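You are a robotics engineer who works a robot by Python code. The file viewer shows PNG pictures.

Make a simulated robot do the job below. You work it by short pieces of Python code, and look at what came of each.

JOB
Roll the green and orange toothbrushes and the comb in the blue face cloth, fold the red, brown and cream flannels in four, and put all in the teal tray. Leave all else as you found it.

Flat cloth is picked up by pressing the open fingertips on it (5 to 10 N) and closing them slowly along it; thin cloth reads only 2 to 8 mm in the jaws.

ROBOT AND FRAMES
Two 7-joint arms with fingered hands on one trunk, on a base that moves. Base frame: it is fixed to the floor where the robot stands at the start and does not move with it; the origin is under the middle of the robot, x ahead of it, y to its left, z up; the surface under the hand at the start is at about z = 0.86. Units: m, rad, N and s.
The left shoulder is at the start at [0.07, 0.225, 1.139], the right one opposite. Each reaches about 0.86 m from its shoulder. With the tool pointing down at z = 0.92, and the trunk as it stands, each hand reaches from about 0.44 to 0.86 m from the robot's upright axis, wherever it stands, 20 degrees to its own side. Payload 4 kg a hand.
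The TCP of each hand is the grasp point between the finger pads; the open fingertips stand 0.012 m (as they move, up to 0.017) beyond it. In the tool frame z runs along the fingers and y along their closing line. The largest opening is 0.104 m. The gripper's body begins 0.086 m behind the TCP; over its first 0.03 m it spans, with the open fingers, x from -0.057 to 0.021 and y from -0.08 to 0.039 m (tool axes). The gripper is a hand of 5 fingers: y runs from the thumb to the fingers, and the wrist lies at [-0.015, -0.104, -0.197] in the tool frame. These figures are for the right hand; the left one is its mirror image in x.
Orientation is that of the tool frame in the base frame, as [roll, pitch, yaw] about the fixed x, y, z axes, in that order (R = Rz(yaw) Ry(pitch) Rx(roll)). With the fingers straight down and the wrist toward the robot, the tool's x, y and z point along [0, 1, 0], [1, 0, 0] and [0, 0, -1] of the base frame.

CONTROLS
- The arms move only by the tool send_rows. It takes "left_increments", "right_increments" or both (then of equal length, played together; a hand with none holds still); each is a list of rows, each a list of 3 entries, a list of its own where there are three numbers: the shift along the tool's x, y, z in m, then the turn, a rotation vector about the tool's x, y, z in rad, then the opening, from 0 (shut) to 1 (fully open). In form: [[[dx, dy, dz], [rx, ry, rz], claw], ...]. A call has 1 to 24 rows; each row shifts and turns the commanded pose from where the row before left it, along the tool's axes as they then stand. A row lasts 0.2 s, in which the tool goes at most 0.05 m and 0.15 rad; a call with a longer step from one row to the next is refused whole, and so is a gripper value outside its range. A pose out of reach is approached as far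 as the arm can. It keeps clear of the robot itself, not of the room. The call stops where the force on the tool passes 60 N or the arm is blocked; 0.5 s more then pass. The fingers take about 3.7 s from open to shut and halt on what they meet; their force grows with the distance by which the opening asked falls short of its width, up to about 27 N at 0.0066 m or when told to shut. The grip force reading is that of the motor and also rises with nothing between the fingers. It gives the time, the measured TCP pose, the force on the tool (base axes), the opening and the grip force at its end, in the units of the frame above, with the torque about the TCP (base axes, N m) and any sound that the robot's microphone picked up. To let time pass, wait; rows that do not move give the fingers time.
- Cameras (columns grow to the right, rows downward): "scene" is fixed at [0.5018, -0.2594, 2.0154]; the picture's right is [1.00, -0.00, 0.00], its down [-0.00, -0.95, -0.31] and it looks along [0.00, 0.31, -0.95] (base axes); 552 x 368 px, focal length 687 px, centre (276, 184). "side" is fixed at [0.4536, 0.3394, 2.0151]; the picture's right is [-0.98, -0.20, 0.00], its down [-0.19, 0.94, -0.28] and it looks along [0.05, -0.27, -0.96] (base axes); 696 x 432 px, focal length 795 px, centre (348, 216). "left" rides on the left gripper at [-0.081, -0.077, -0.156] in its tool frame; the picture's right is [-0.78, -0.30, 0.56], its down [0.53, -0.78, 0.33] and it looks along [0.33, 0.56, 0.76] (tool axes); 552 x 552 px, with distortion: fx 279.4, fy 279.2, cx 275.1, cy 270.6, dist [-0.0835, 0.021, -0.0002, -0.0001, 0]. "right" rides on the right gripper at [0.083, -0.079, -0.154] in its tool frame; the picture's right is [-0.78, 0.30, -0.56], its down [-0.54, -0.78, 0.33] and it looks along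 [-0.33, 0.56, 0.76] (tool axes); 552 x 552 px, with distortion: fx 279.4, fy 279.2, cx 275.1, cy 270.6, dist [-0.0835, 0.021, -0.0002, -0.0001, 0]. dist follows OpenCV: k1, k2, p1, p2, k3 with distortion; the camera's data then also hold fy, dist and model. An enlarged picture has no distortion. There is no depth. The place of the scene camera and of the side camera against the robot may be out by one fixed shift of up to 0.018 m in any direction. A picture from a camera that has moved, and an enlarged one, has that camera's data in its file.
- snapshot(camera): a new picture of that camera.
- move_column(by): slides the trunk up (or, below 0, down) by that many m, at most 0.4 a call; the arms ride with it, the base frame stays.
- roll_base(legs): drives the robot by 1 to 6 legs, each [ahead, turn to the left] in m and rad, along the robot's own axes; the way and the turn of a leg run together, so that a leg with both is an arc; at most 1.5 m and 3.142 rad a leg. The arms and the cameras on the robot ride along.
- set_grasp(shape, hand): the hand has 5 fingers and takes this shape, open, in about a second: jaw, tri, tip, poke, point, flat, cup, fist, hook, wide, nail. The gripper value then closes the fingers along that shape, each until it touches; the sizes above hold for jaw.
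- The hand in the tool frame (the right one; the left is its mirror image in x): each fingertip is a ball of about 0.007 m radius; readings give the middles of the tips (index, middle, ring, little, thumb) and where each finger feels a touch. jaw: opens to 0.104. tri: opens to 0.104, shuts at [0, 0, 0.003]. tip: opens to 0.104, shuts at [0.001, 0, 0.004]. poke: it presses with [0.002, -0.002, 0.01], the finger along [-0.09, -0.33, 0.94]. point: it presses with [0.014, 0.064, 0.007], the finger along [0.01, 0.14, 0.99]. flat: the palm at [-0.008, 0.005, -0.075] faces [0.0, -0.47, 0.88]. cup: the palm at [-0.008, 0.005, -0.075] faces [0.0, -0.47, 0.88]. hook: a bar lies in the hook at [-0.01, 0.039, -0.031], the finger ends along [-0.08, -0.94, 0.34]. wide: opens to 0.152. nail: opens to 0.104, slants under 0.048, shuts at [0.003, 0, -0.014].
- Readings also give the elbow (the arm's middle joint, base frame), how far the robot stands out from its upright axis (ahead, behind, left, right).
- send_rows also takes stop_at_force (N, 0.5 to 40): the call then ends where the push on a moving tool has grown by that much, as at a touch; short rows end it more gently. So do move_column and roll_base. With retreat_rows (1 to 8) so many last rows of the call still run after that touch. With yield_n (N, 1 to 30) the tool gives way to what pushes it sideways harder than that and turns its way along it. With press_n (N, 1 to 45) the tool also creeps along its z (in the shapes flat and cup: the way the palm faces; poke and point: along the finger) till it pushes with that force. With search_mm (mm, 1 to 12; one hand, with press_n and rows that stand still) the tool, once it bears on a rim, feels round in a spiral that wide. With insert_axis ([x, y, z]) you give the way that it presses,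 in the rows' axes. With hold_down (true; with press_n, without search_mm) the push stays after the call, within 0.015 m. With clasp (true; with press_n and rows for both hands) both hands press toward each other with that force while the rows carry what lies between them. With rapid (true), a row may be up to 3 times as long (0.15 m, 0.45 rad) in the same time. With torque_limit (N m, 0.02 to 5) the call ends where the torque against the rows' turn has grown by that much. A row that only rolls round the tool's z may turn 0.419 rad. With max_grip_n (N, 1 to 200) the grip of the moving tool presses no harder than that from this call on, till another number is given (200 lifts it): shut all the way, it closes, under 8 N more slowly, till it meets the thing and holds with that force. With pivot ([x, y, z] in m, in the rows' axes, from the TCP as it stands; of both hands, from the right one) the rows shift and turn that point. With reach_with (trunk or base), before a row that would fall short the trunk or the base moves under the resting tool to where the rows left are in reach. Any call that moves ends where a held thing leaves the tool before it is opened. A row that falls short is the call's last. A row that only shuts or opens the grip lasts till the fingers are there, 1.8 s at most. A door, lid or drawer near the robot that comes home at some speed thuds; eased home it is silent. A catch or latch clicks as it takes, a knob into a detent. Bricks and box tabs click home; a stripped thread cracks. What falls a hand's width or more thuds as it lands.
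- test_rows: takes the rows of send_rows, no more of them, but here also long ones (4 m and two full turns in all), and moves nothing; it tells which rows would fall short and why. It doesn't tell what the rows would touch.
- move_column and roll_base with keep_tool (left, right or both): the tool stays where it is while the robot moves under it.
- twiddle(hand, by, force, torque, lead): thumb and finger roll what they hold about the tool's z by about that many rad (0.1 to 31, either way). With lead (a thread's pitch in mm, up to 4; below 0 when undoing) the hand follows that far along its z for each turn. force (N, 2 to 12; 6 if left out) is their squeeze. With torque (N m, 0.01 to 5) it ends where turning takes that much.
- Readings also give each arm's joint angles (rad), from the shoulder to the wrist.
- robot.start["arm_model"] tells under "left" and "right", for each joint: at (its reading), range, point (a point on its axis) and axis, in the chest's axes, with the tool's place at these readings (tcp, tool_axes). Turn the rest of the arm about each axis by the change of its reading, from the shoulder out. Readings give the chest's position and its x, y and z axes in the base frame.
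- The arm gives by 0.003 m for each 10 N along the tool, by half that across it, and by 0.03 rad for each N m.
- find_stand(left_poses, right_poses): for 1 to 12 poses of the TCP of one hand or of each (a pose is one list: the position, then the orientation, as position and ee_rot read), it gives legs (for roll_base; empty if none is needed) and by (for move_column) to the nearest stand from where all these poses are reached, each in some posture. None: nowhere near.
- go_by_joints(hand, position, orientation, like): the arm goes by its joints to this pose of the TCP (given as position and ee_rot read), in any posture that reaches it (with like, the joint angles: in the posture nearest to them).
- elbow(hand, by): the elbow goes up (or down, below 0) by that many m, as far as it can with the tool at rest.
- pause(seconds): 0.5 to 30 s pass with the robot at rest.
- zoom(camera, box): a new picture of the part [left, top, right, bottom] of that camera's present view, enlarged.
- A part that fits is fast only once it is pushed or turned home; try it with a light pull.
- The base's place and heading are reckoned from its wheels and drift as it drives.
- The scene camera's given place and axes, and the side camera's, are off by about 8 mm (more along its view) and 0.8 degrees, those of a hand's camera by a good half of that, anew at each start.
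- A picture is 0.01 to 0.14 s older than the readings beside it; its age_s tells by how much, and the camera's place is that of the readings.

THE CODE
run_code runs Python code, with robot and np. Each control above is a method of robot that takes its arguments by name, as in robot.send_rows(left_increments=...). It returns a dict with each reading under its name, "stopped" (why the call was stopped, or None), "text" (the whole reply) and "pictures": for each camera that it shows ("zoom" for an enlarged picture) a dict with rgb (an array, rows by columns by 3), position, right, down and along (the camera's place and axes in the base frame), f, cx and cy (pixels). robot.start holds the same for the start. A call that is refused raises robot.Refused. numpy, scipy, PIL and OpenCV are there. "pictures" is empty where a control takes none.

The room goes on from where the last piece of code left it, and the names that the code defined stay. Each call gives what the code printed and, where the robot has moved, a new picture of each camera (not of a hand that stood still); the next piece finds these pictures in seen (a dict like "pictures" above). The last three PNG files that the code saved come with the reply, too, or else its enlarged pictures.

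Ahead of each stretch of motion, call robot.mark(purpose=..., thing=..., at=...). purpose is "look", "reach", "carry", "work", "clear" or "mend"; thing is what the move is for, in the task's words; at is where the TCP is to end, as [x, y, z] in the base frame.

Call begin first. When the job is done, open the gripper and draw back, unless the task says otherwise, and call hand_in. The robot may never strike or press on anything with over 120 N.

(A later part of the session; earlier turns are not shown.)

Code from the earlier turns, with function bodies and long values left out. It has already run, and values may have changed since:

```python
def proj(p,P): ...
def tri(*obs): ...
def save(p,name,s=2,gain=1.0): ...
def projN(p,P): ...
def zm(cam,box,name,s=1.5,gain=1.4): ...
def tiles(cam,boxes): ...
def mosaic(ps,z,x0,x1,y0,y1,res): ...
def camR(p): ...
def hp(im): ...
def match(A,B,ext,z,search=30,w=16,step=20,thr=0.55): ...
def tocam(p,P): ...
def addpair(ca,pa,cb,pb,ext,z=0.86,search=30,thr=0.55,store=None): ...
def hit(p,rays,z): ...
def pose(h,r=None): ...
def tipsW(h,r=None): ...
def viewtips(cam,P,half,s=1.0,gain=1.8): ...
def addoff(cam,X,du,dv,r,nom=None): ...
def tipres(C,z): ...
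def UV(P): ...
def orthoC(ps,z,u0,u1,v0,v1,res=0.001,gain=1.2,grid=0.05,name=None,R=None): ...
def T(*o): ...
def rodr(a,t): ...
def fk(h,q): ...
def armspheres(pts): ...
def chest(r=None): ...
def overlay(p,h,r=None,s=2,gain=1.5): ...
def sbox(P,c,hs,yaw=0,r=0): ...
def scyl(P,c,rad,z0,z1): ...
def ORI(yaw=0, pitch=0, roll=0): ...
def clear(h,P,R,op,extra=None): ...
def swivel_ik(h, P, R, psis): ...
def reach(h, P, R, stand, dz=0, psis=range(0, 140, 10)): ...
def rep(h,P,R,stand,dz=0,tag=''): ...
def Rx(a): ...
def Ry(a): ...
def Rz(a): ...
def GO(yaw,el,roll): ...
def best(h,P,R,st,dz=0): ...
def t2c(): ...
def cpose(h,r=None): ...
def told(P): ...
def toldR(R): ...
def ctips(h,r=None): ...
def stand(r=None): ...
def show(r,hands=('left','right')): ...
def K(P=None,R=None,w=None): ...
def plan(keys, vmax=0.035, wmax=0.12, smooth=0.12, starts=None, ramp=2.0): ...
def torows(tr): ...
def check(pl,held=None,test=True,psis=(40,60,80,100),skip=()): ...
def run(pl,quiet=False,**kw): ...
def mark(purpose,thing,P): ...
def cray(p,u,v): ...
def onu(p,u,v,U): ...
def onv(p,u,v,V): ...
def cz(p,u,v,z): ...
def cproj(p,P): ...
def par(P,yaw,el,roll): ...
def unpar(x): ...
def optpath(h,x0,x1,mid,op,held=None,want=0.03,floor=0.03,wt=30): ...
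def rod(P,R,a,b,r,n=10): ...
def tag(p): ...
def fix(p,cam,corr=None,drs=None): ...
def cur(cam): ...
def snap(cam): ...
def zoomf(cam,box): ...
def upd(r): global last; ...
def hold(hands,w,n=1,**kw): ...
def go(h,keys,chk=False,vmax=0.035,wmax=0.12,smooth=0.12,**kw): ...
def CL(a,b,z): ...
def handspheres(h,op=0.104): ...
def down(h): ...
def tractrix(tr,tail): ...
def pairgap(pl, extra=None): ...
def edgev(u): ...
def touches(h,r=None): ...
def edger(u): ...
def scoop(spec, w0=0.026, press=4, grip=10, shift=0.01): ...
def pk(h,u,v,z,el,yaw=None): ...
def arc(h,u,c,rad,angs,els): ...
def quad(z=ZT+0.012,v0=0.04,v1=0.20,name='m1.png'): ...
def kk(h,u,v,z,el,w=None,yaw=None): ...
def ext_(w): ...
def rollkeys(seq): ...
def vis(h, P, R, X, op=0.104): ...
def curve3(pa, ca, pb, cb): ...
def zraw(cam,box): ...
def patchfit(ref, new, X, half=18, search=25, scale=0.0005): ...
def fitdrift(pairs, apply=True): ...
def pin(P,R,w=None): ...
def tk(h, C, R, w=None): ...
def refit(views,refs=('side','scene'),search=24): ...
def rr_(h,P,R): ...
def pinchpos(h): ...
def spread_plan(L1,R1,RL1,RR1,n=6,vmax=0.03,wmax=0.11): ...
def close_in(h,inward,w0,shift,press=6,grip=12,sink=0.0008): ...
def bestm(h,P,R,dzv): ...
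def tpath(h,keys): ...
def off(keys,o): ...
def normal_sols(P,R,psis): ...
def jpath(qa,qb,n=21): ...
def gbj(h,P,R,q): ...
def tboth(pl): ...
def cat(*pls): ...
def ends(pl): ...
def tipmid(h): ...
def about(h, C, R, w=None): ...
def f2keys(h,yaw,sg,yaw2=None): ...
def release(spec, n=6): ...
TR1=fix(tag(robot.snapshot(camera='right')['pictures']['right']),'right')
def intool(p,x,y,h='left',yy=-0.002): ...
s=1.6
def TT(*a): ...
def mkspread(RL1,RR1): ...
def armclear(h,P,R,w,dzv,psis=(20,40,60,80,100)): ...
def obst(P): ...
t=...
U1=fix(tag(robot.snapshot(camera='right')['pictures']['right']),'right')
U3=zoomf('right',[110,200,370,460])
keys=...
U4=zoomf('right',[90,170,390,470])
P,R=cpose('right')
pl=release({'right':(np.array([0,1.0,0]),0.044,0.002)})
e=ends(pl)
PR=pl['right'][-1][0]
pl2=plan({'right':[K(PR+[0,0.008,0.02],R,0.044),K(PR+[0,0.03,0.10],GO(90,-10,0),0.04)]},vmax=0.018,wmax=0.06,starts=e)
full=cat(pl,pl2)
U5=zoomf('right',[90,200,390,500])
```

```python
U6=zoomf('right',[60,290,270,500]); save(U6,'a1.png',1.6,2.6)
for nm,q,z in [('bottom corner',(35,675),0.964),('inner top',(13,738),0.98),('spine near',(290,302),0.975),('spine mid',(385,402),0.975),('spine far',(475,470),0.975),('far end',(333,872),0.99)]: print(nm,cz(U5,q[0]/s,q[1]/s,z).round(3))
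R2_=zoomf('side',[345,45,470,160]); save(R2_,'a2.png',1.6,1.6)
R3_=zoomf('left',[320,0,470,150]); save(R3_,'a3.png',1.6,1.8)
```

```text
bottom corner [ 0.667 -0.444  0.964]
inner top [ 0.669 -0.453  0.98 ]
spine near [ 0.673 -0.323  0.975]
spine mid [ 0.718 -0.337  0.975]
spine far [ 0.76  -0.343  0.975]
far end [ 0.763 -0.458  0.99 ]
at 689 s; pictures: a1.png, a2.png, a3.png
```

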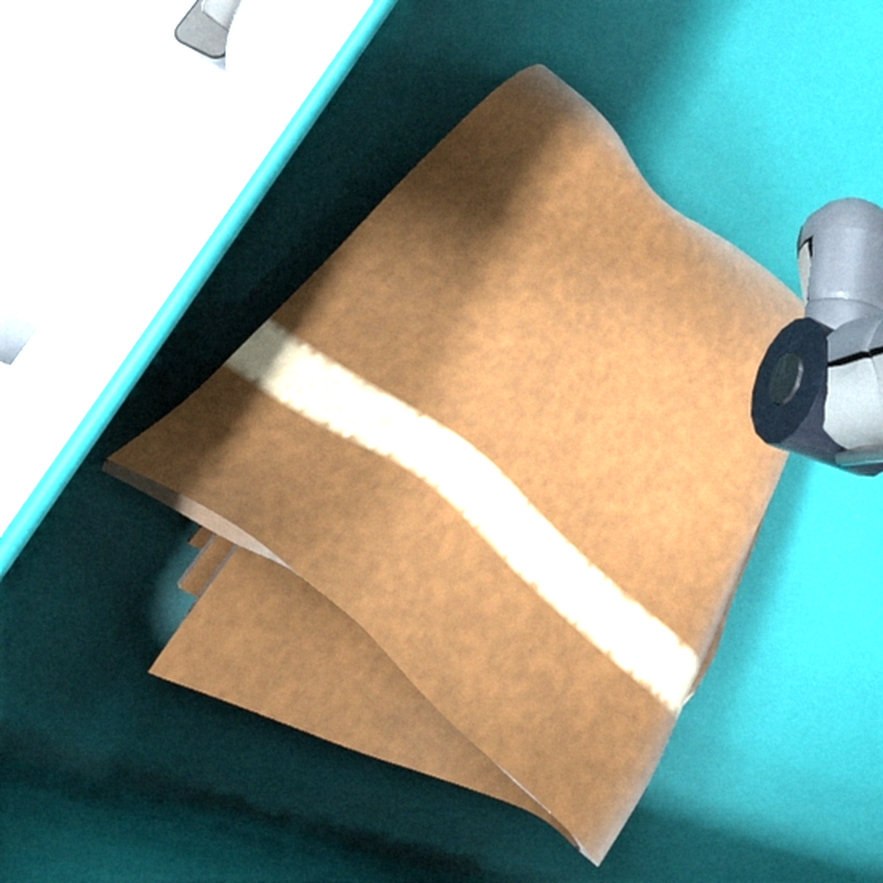

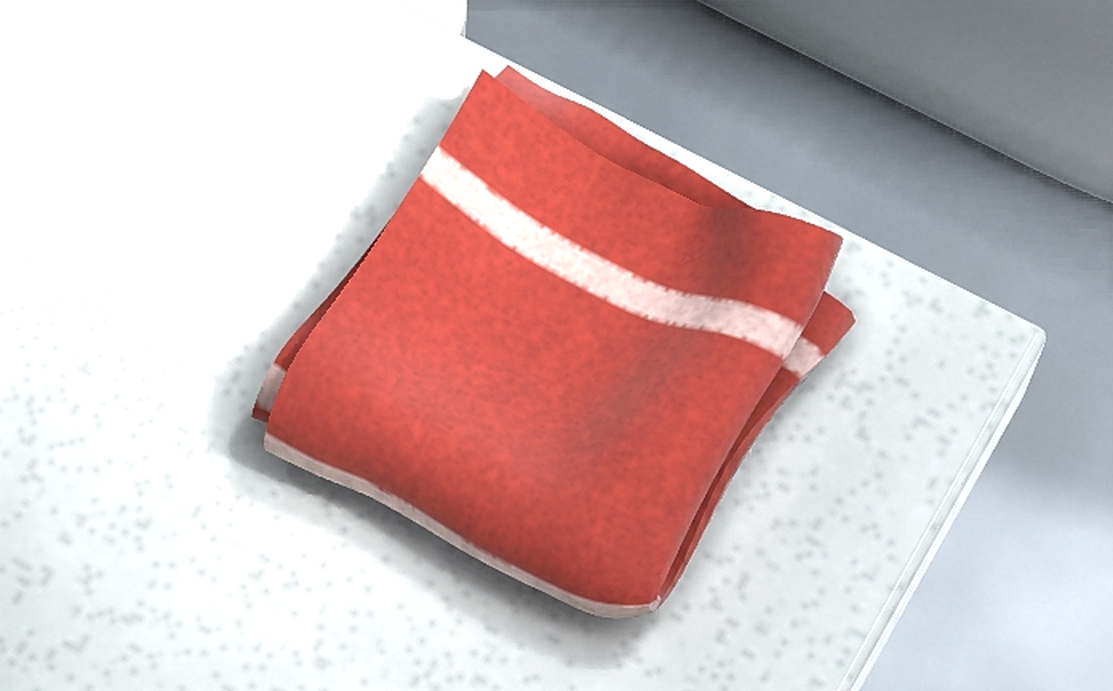

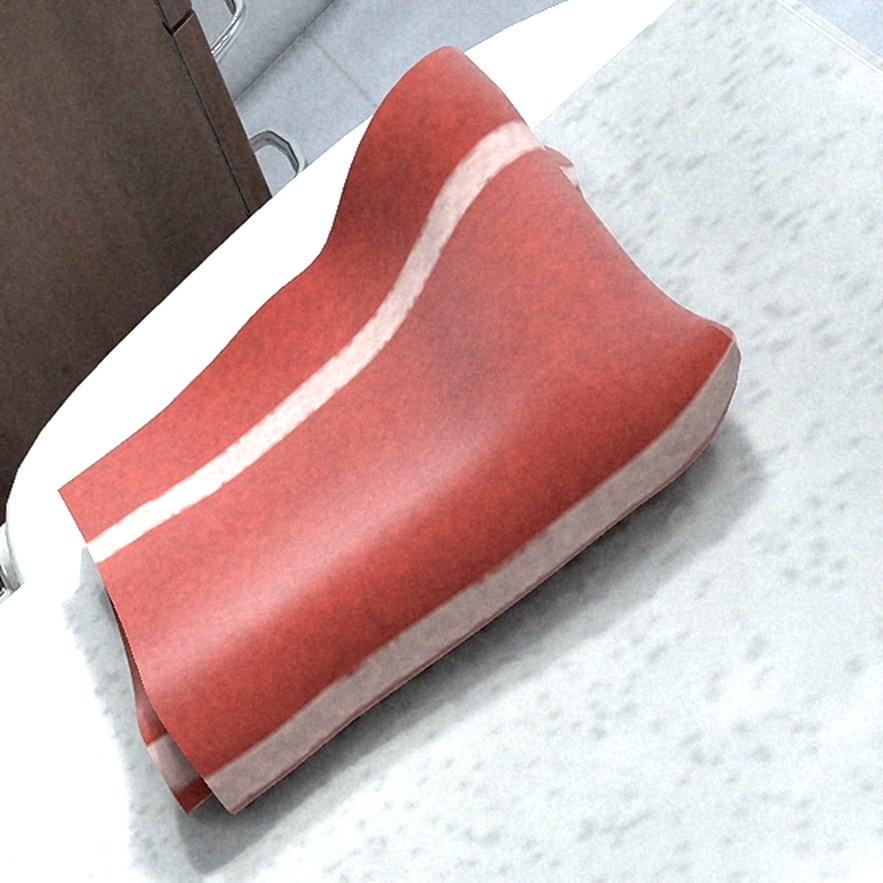

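```python
for q in [(265,445),(360,495),(450,548),(540,592),(620,618),(660,607)]: print('side sil',cz(R2_,q[0]/s,q[1]/s,0.868).round(4))
print('stripe far top',TT((R2_,266,432),(R3_,205,780)),'near',TT((R2_,660,597),(R3_,733,340)))
for q in [(330,740),(500,612),(650,497)]: print('left sil',cz(R3_,q[0]/s,q[1]/s,0.864).round(4))
print('top far corner',TT((R2_,483,70),(R3_,60,490)),'inner',cz(R2_,508/s,66/s,0.87).round(3),'bottom near',cz(R2_,855/s,320/s,0.866).round(3))
```

```text
side sil [0.5614 0.0284 0.868 ]
side sil [0.5335 0.0286 0.868 ]
side sil [0.5064 0.03   0.868 ]
side sil [0.4807 0.0293 0.868 ]
side sil [0.4596 0.0255 0.868 ]
side sil [0.4522 0.0179 0.868 ]
stripe far top (array([0.5603, 0.0299, 0.8804]), [0.0002, 0.0002]) near (array([0.452 , 0.0203, 0.88  ]), [0.0003, 0.0003])
left sil [0.5362 0.0251 0.864 ]
left sil [0.4994 0.0243 0.864 ]
left sil [0.4701 0.0233 0.864 ]
top far corner (array([ 0.56  , -0.0849,  0.8837]), [0.0002, 0.0002]) inner [ 0.558 -0.096  0.87 ] bottom near [ 0.446 -0.078  0.866]
at 689 s; pictures: none, as the robot has not moved
```

```python
Rr_=GO(90,-11,0); nr=np.array([0,1.0,0]); Cr=np.array([0.507,0.031-0.0145,0.873])
keys=[tk('right',(0.685,-0.22,1.11),GO(90,-8,0),0.04),tk('right',(0.56,-0.04,1.06),GO(90,-9,0),0.04),tk('right',Cr+[0.003,-0.003,0.07],Rr_,0.04),tk('right',Cr+[0,0,0.03],Rr_,0.04)]
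pl=plan({'right':keys},vmax=0.04,smooth=0.4); check(pl); t=tboth(pl)
if t[0].startswith('every'):
    mark('reach','red flannel',tk('right',Cr,Rr_)[0])
    r=run(pl); print(ctips('right')[[0,4]])
    A1=zoomf('right',[150,200,370,420]); save(A1,'a1.png',1.6,1.6)
```

```text
right 15 rows; hand {'t_near': (0.028, 7), 't_left': (0.026, 5)} low 0.0300 arm {} joint margin 0.58
  test: every row is in reach
right fingertips at the last pose, as now bent (base frame): [[0.497, -0.113, 0.898], [0.499, -0.139, 0.936], [0.515, -0.145, 0.945], [0.525, -0.149, 0.951], [0.482, -0.164, 0.91]]
Traceback (most recent call last):
  File "code333", line 3, in <module>
    pl=plan({'right':keys},vmax=0.04,smooth=0.4); check(pl); t=tboth(pl)
                                                               ~~~~~^^^^
  File "code240", line 3, in tboth
    n=len(pl['left']); idx=np.unique(np.linspace(0,n-1,25).round().astype(int))
          ~~^^^^^^^^
KeyError: 'left'
at 689 s; pictures: scene, side
```

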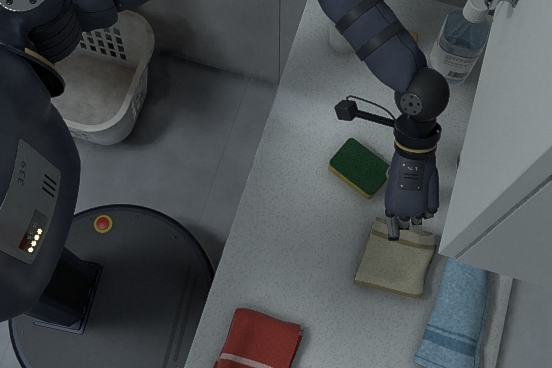

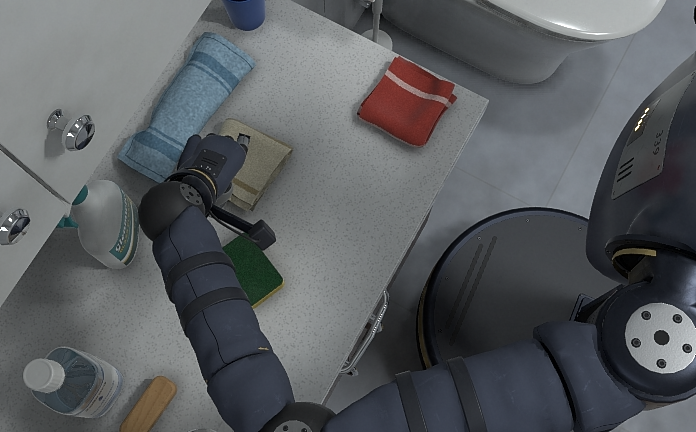

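```python
mark('reach','red flannel',tk('right',Cr,Rr_)[0])
r=run(pl); print(ctips('right')[[0,4]])
A1=zoomf('right',[150,200,370,420]); save(A1,'a1.png',1.6,1.6)
```

```text
t 691.9 stopped: None
 right: P [0.5079 0.0142 0.8893] yaw/el/roll 90.1 -11.1 -0.1 F [1.8, -0.1, 0.1] w 0.0407 g 0.0 elbow [ 0.44 -0.35  1.13]
[[ 0.5057  0.0425  0.8976]
 [ 0.5072 -0.0108  0.9093]]
at 692 s; pictures: scene, right, side, a1.png
```

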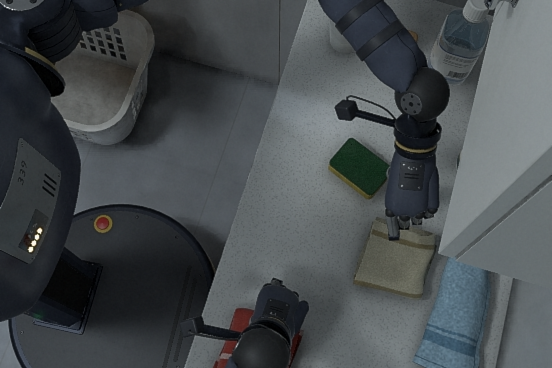

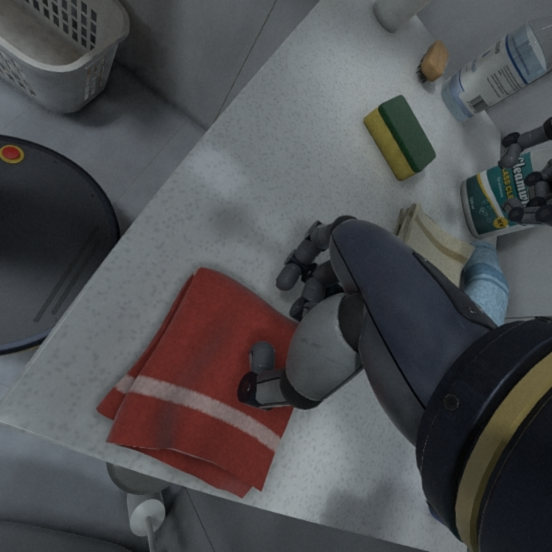

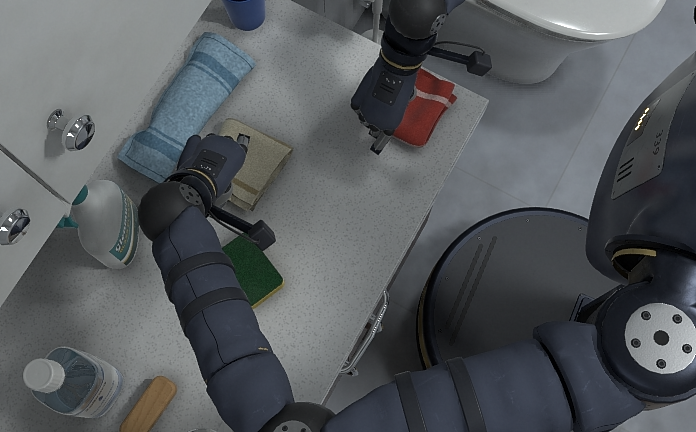

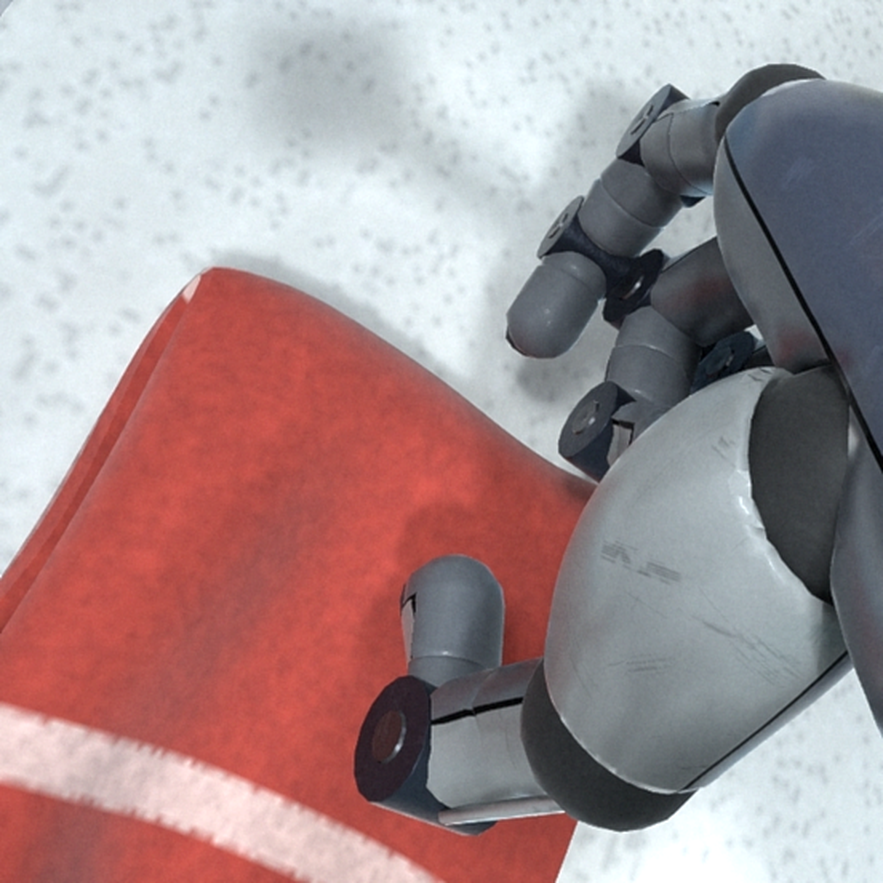

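```python
print(cz(A1,450/s,390/s,0.877).round(4))
pl=plan({'right':[tk('right',Cr+[0,-0.0005,-0.006],Rr_,0.04)]},vmax=0.006)
r=run(pl,stop_at_force=8)
r=hold('right',0.04,4,press_n=8,hold_down=True)
touches('right'); print(ctips('right')[[0,4]])
A0=zoomf('right',[150,200,370,420]); save(A0,'a0.png',1.6,1.6)
tp=ctips('right')
if tp[0][2]<0.869:
    r=close_in('right',-nr,0.04,0.012,press=8,grip=14,sink=0.0012)
    print(ctips('right')[[0,4]])
    A1=zoomf('right',[150,200,370,420]); save(A1,'a1.png',1.6,1.6)
    A3=zoomf('side',[345,60,470,175]); save(A3,'a3.png',1.6,1.5)
```

```text
[0.504  0.0306 0.877 ]
t 694.5 stopped: stopped in row 9 (right hand): the force on the tool changed by as much as was asked; the commanded pose now lies on the row's line, as far along as the tool got
 right: P [0.5093 0.0147 0.8587] yaw/el/roll 90.1 -11.1 -0.2 F [1.2, -1.5, 3.1] w 0.041 g 0.1 elbow [ 0.43 -0.34  1.11]
t 695.8 stopped: None
 right: P [0.5089 0.0148 0.8579] yaw/el/roll 90.0 -10.9 -0.3 F [0.1, -1.2, 9.0] w 0.0403 g 0.1 elbow [ 0.43 -0.34  1.11]
  right_touch [[0.0038, 0.0325, -0.0079], None, None, None, None]
    right I [0.5051 0.0482 0.8595]
[[ 0.5081  0.0437  0.8659]
 [ 0.5075 -0.0096  0.8776]]
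t 698.4 stopped: None
 right: P [0.5092 0.0034 0.8597] yaw/el/roll 90.2 -10.8 0.1 F [0.0, -0.4, 8.5] w 0.0099 g 14.5 elbow [ 0.43 -0.35  1.12]
[[ 0.5044  0.0169  0.8735]
 [ 0.5068 -0.0053  0.8771]]
at 698 s; pictures: scene, right, side, a0.png, a1.png, a3.png
```

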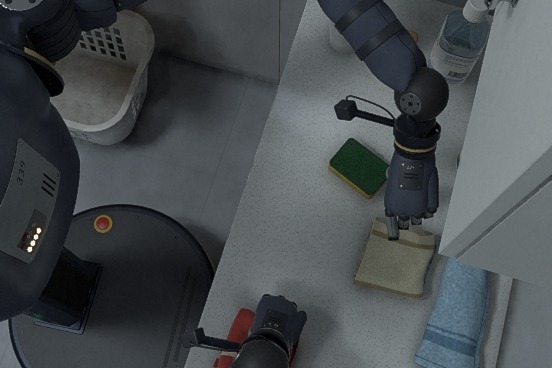

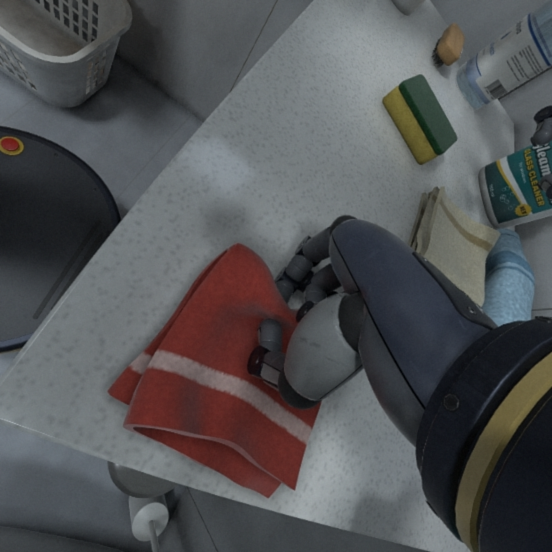

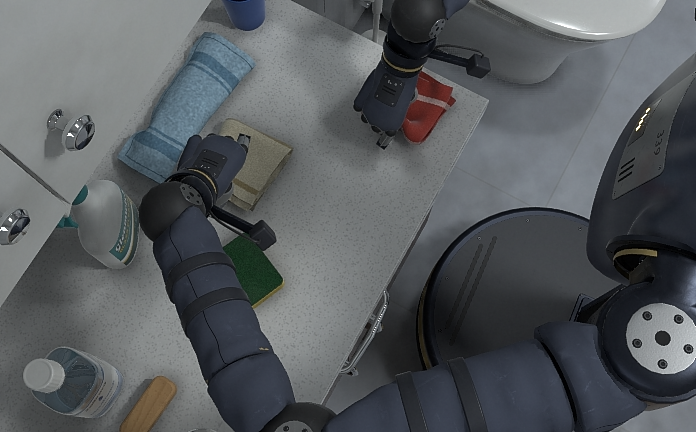

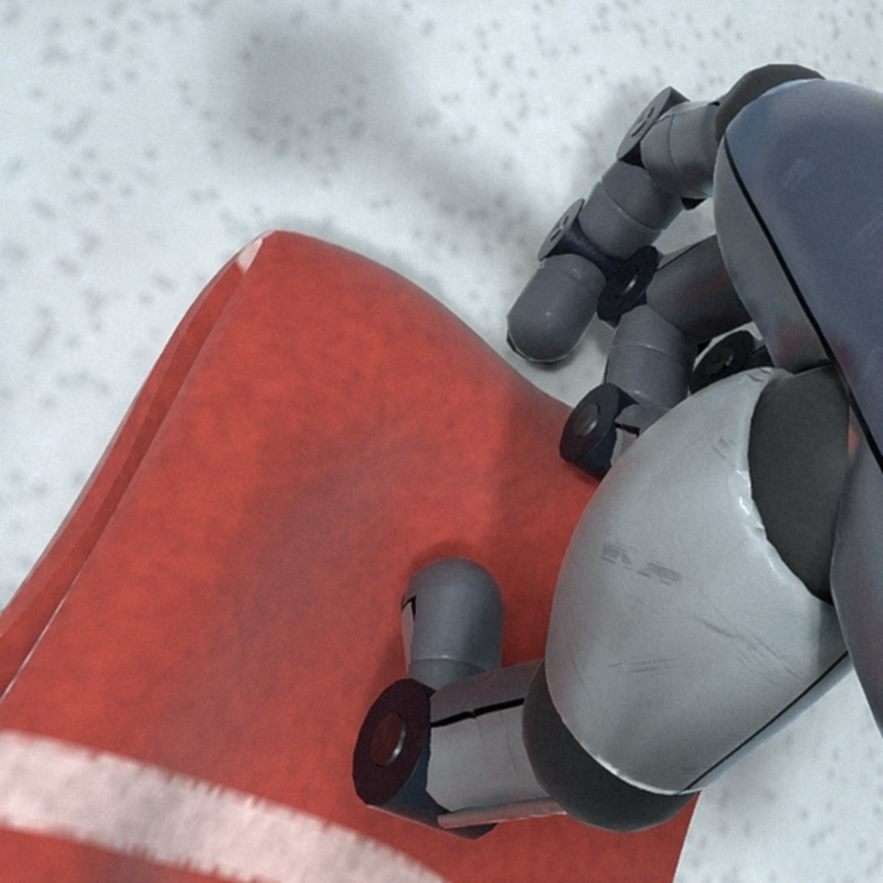

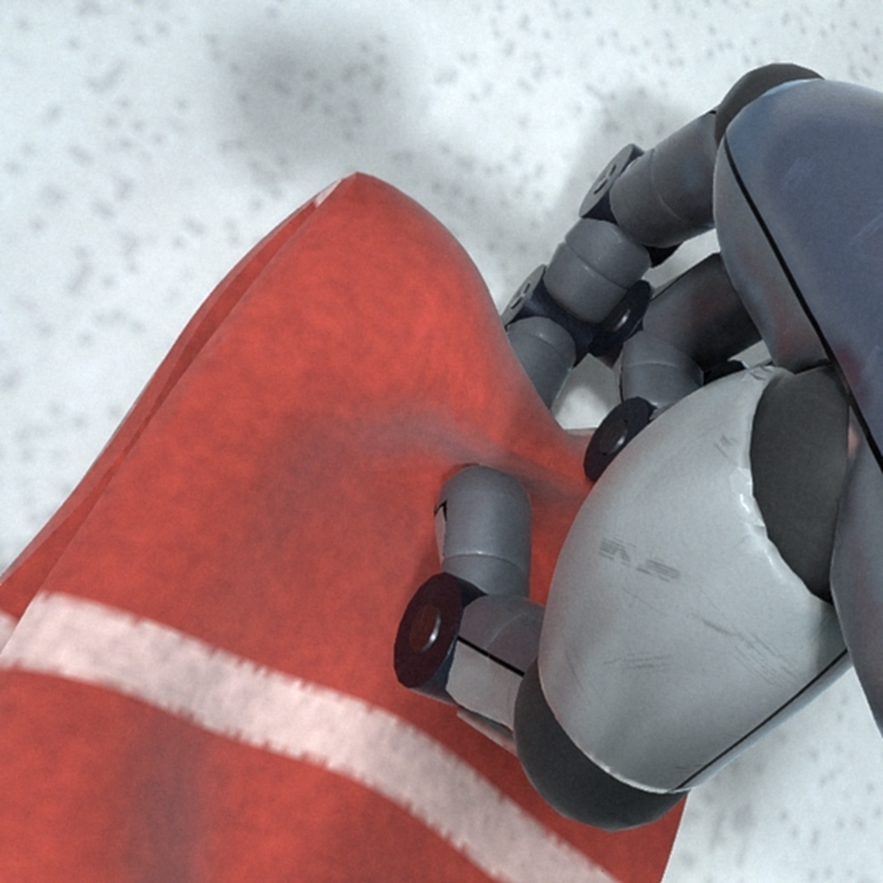

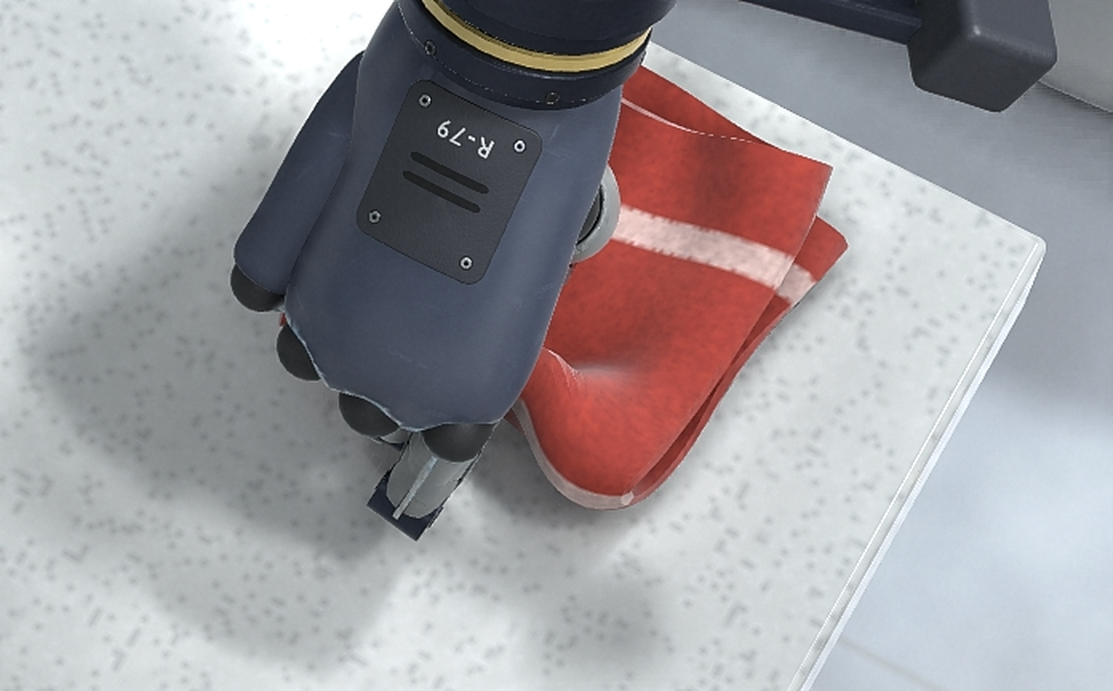

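```python
m0=tipmid('right')
mark('carry','red flannel',(0.712,-0.27,0.975))
keys=[about('right',m0+[0,-0.002,0.02],Rr_),about('right',m0+[0,-0.018,0.06],GO(90,-16,0)),about('right',m0+[0.004,-0.036,0.11],GO(90,-18,0)),about('right',m0+[0.012,-0.042,0.155],GO(90,-18,0))]
pl=plan({'right':keys},vmax=0.014,wmax=0.06,smooth=0.3); r=run(pl)
A1=zoomf('right',[110,200,370,460]); save(A1,'a1.png',1.6,1.6)
A2=zoomf('left',[260,0,460,160]); save(A2,'a2.png',1.6,2.0)
A3=zoomf('side',[340,20,470,140]); save(A3,'a3.png',1.6,1.5)
```

```text
t 701.4 stopped: None
 right: P [ 0.5211 -0.042   1.0116] yaw/el/roll 90.1 -18.0 -0.0 F [0.5, -0.1, -2.1] w 0.0084 g 14.0 elbow [ 0.45 -0.38  1.19]
at 702 s; pictures: scene, right, side, a1.png, a2.png, a3.png
```

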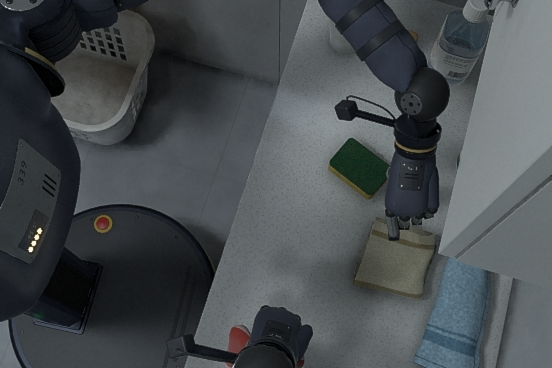

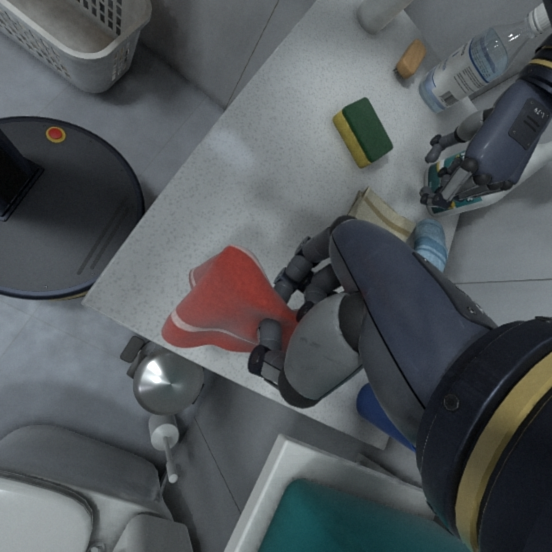

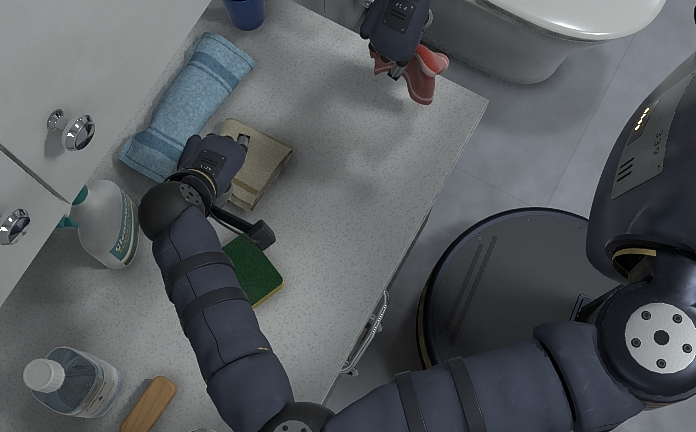

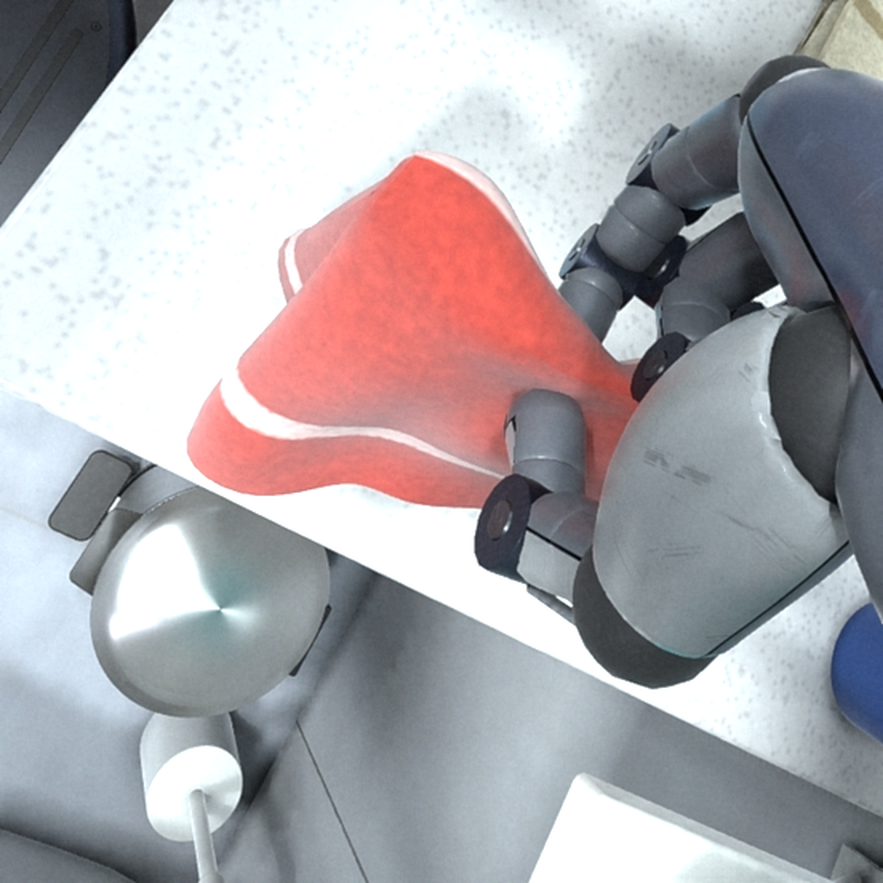

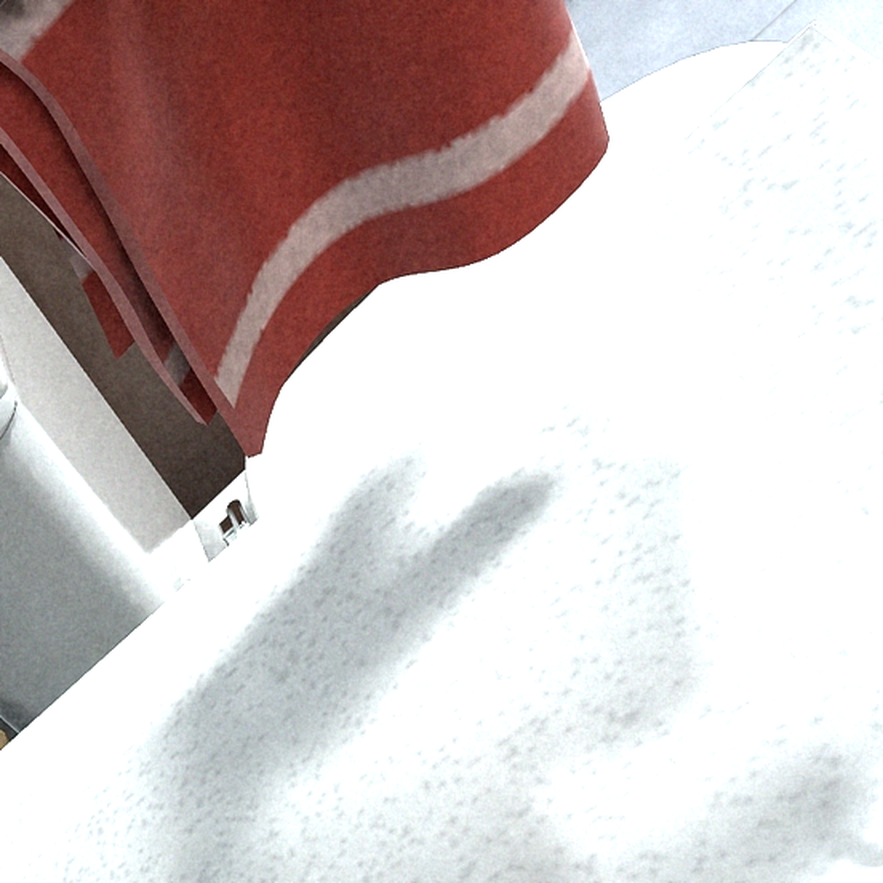

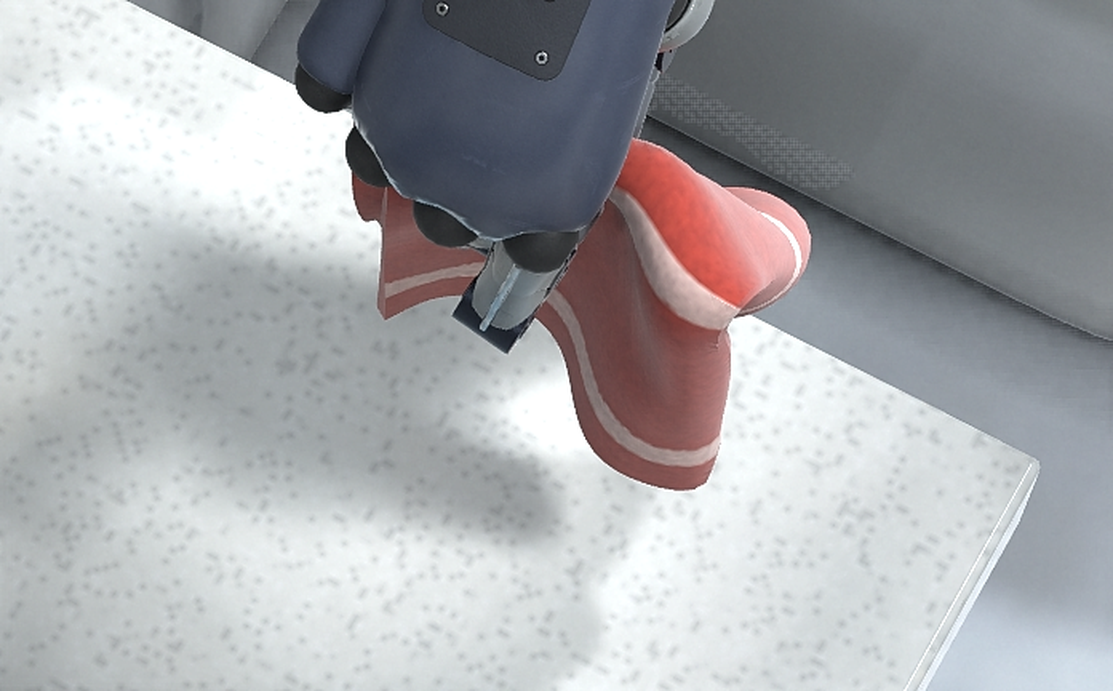

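```python
m=tipmid('right'); print(m)
for nm,a in [('bottom near',((A3,712,478),(A2,608,140))),('bottom far corner',((A3,387,319),(A2,257,457))),('stripe near',((A3,719,445),(A2,583,55),(A1,292,245))),('top tube',((A3,803,262),(A1,228,378))),('spine near',((A3,738,310),(A1,415,157)))]:
    X,e=TT(*a); print(nm,X,(X-m).round(3),e)
print((curve3(A2,np.array([(560,202),(480,260),(380,285),(300,365)])/s,A3,np.array([(712,478),(680,490),(620,475),(585,440),(570,390),(555,335),(530,310),(460,297),(420,303),(387,319)])/s)-np.r_[m,0]).round(3))
```

```text
[ 0.5178 -0.0384  1.0259]
bottom near [ 0.4695 -0.0275  0.9202] [-0.048  0.011 -0.106] [0.0001, 0.0001]
bottom far corner [ 0.5641 -0.0245  0.9232] [ 0.046  0.014 -0.103] [0.0008, 0.0008]
stripe near [ 0.4697 -0.0292  0.9378] [-0.048  0.009 -0.088] [0.0007, 0.0006, 0.0006]
top tube [ 0.4708 -0.0682  0.9696] [-0.047 -0.03  -0.056] [0.0, 0.0]
spine near [ 0.4705 -0.0184  1.0318] [-0.047  0.02   0.006] [0.0001, 0.0001]
[[-0.034  0.022 -0.102  0.   ]
 [-0.015  0.02  -0.101  0.   ]
 [ 0.004 -0.001 -0.099  0.   ]
 [ 0.028 -0.001 -0.1    0.   ]]
at 702 s; pictures: none, as the robot has not moved
```

```python
keys=[about('right',(0.555,-0.065,1.14),GO(90,-15,0)),about('right',(0.65,-0.13,1.198),GO(90,-14,0)),about('right',(0.708,-0.225,1.19),GO(90,-16,0)),about('right',(0.710,-0.31,1.135),GO(90,-22,0)),about('right',(0.710,-0.338,1.10),GO(90,-26,0))]
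held={'right':np.array([[x,y,z,0.010] for x in (-0.045,0,0.045) for y,z in ((0.03,0.03),(0.045,0.08),(0.02,0.085),(-0.015,0.065))])}
pl=plan({'right':keys},vmax=0.028,wmax=0.08,smooth=0.4,ramp=4); check(pl,held=held)
kk=[about('right',(0.709,-0.332,1.072),GO(90,-28,0)),about('right',(0.708,-0.292,1.051),GO(90,-28,0)),about('right',(0.708,-0.260,1.024),GO(90,-24,0)),about('right',(0.708,-0.253,1.0),GO(90,-16,0)),about('right',(0.708,-0.256,0.984),GO(90,-11,0))]
plD=plan({'right':kk},vmax=0.012,wmax=0.06,smooth=0.3,starts=ends(pl)); check(plD,test=False)
```

```text
right 23 rows; hand {'shelf': (0.029, 23), 't_near': (0.014, 17), 't_left': (0.019, 11)} low 0.0511 arm {} joint margin 0.50
  test: every row is in reach
right fingertips at the last pose, as now bent (base frame): [[0.576, -0.529, 1.095], [0.591, -0.526, 1.14], [0.606, -0.529, 1.147], [0.618, -0.532, 1.152], [0.572, -0.548, 1.105]]
right 16 rows; hand {'shelf': (0.019, 16)} low 0.1142 arm {} joint margin 0.52
at 702 s; pictures: scene, side
```

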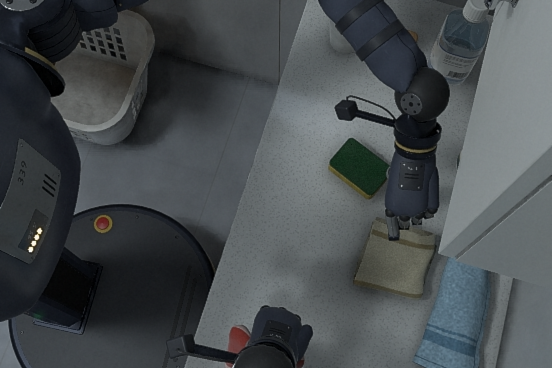

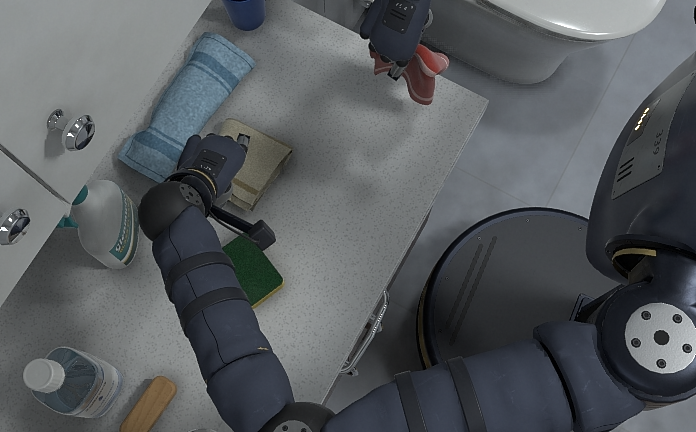

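```python
r=run(pl)
V1=zoomf('right',[80,190,380,490]); save(V1,'a1.png',1.6,2.2)
print(tipmid('right'))
```

```text
t 706.9 stopped: None
 right: P [ 0.7122 -0.3443  1.086 ] yaw/el/roll 89.9 -26.0 -0.1 F [0.6, -1.5, -0.2] w 0.0084 g 14.3 elbow [ 0.43 -0.42  1.25]
[ 0.7089 -0.3387  1.0997]
at 707 s; pictures: scene, right, side, a1.png
```

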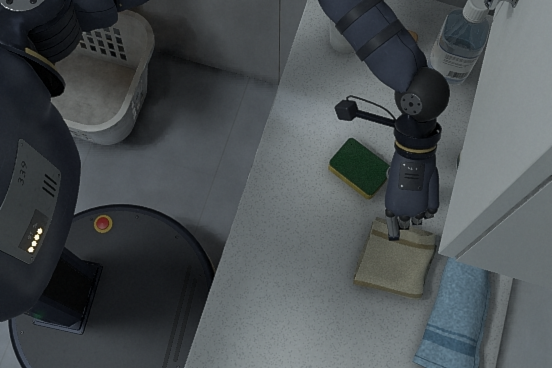

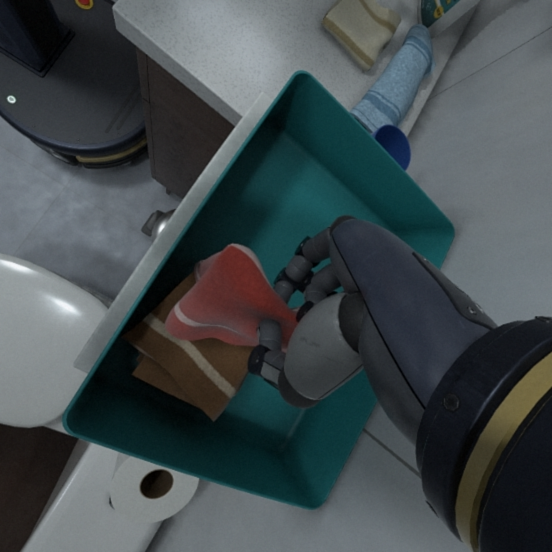

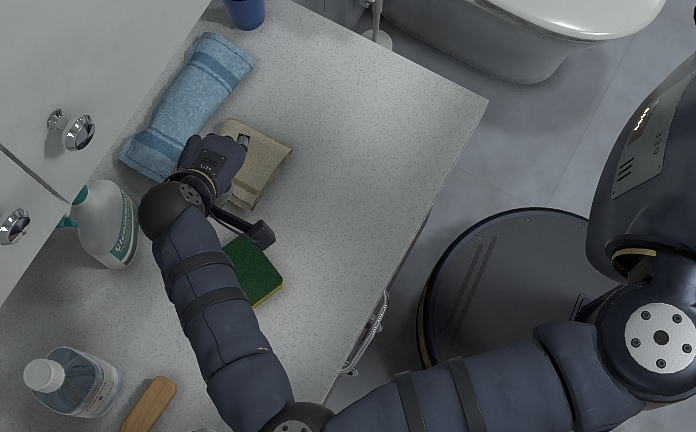

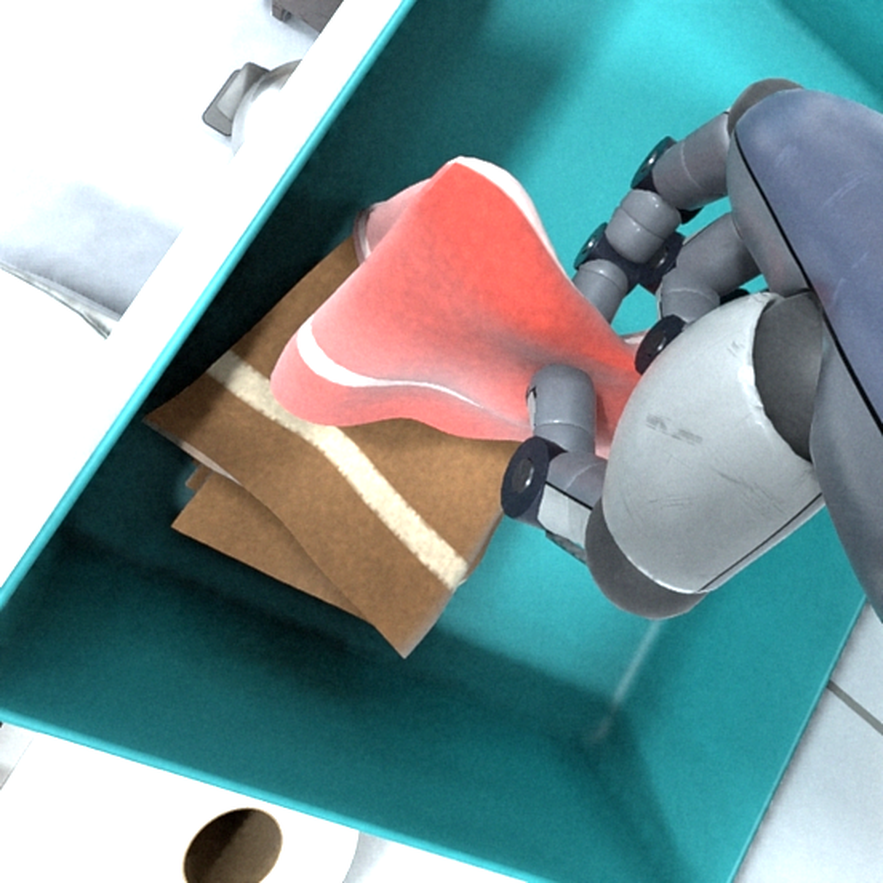

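```python
kk=[about('right',(0.709,-0.339,1.085),GO(90,-29,0)),about('right',(0.708,-0.303,1.059),GO(90,-30,0)),about('right',(0.708,-0.268,1.030),GO(90,-26,0)),about('right',(0.708,-0.252,1.002),GO(90,-17,0)),about('right',(0.708,-0.252,0.984),GO(90,-11,0))]
plD=plan({'right':kk},vmax=0.012,wmax=0.06,smooth=0.3); check(plD)
r=run(plD)
V2=zoomf('right',[60,170,380,490]); save(V2,'a1.png',1.6,2.2)
```

```text
right 16 rows; hand {'shelf': (0.019, 16)} low 0.1142 arm {} joint margin 0.53
  test: every row is in reach
right fingertips at the last pose, as now bent (base frame): [[0.602, -0.445, 0.982], [0.613, -0.453, 1.027], [0.628, -0.459, 1.034], [0.639, -0.462, 1.039], [0.597, -0.466, 0.987]]
t 710.6 stopped: None
 right: P [ 0.7111 -0.2531  0.9699] yaw/el/roll 90.0 -10.9 -0.1 F [0.2, -0.3, 2.1] w 0.0084 g 14.2 elbow [ 0.43 -0.4   1.19]
at 711 s; pictures: scene, right, side, a1.png
```

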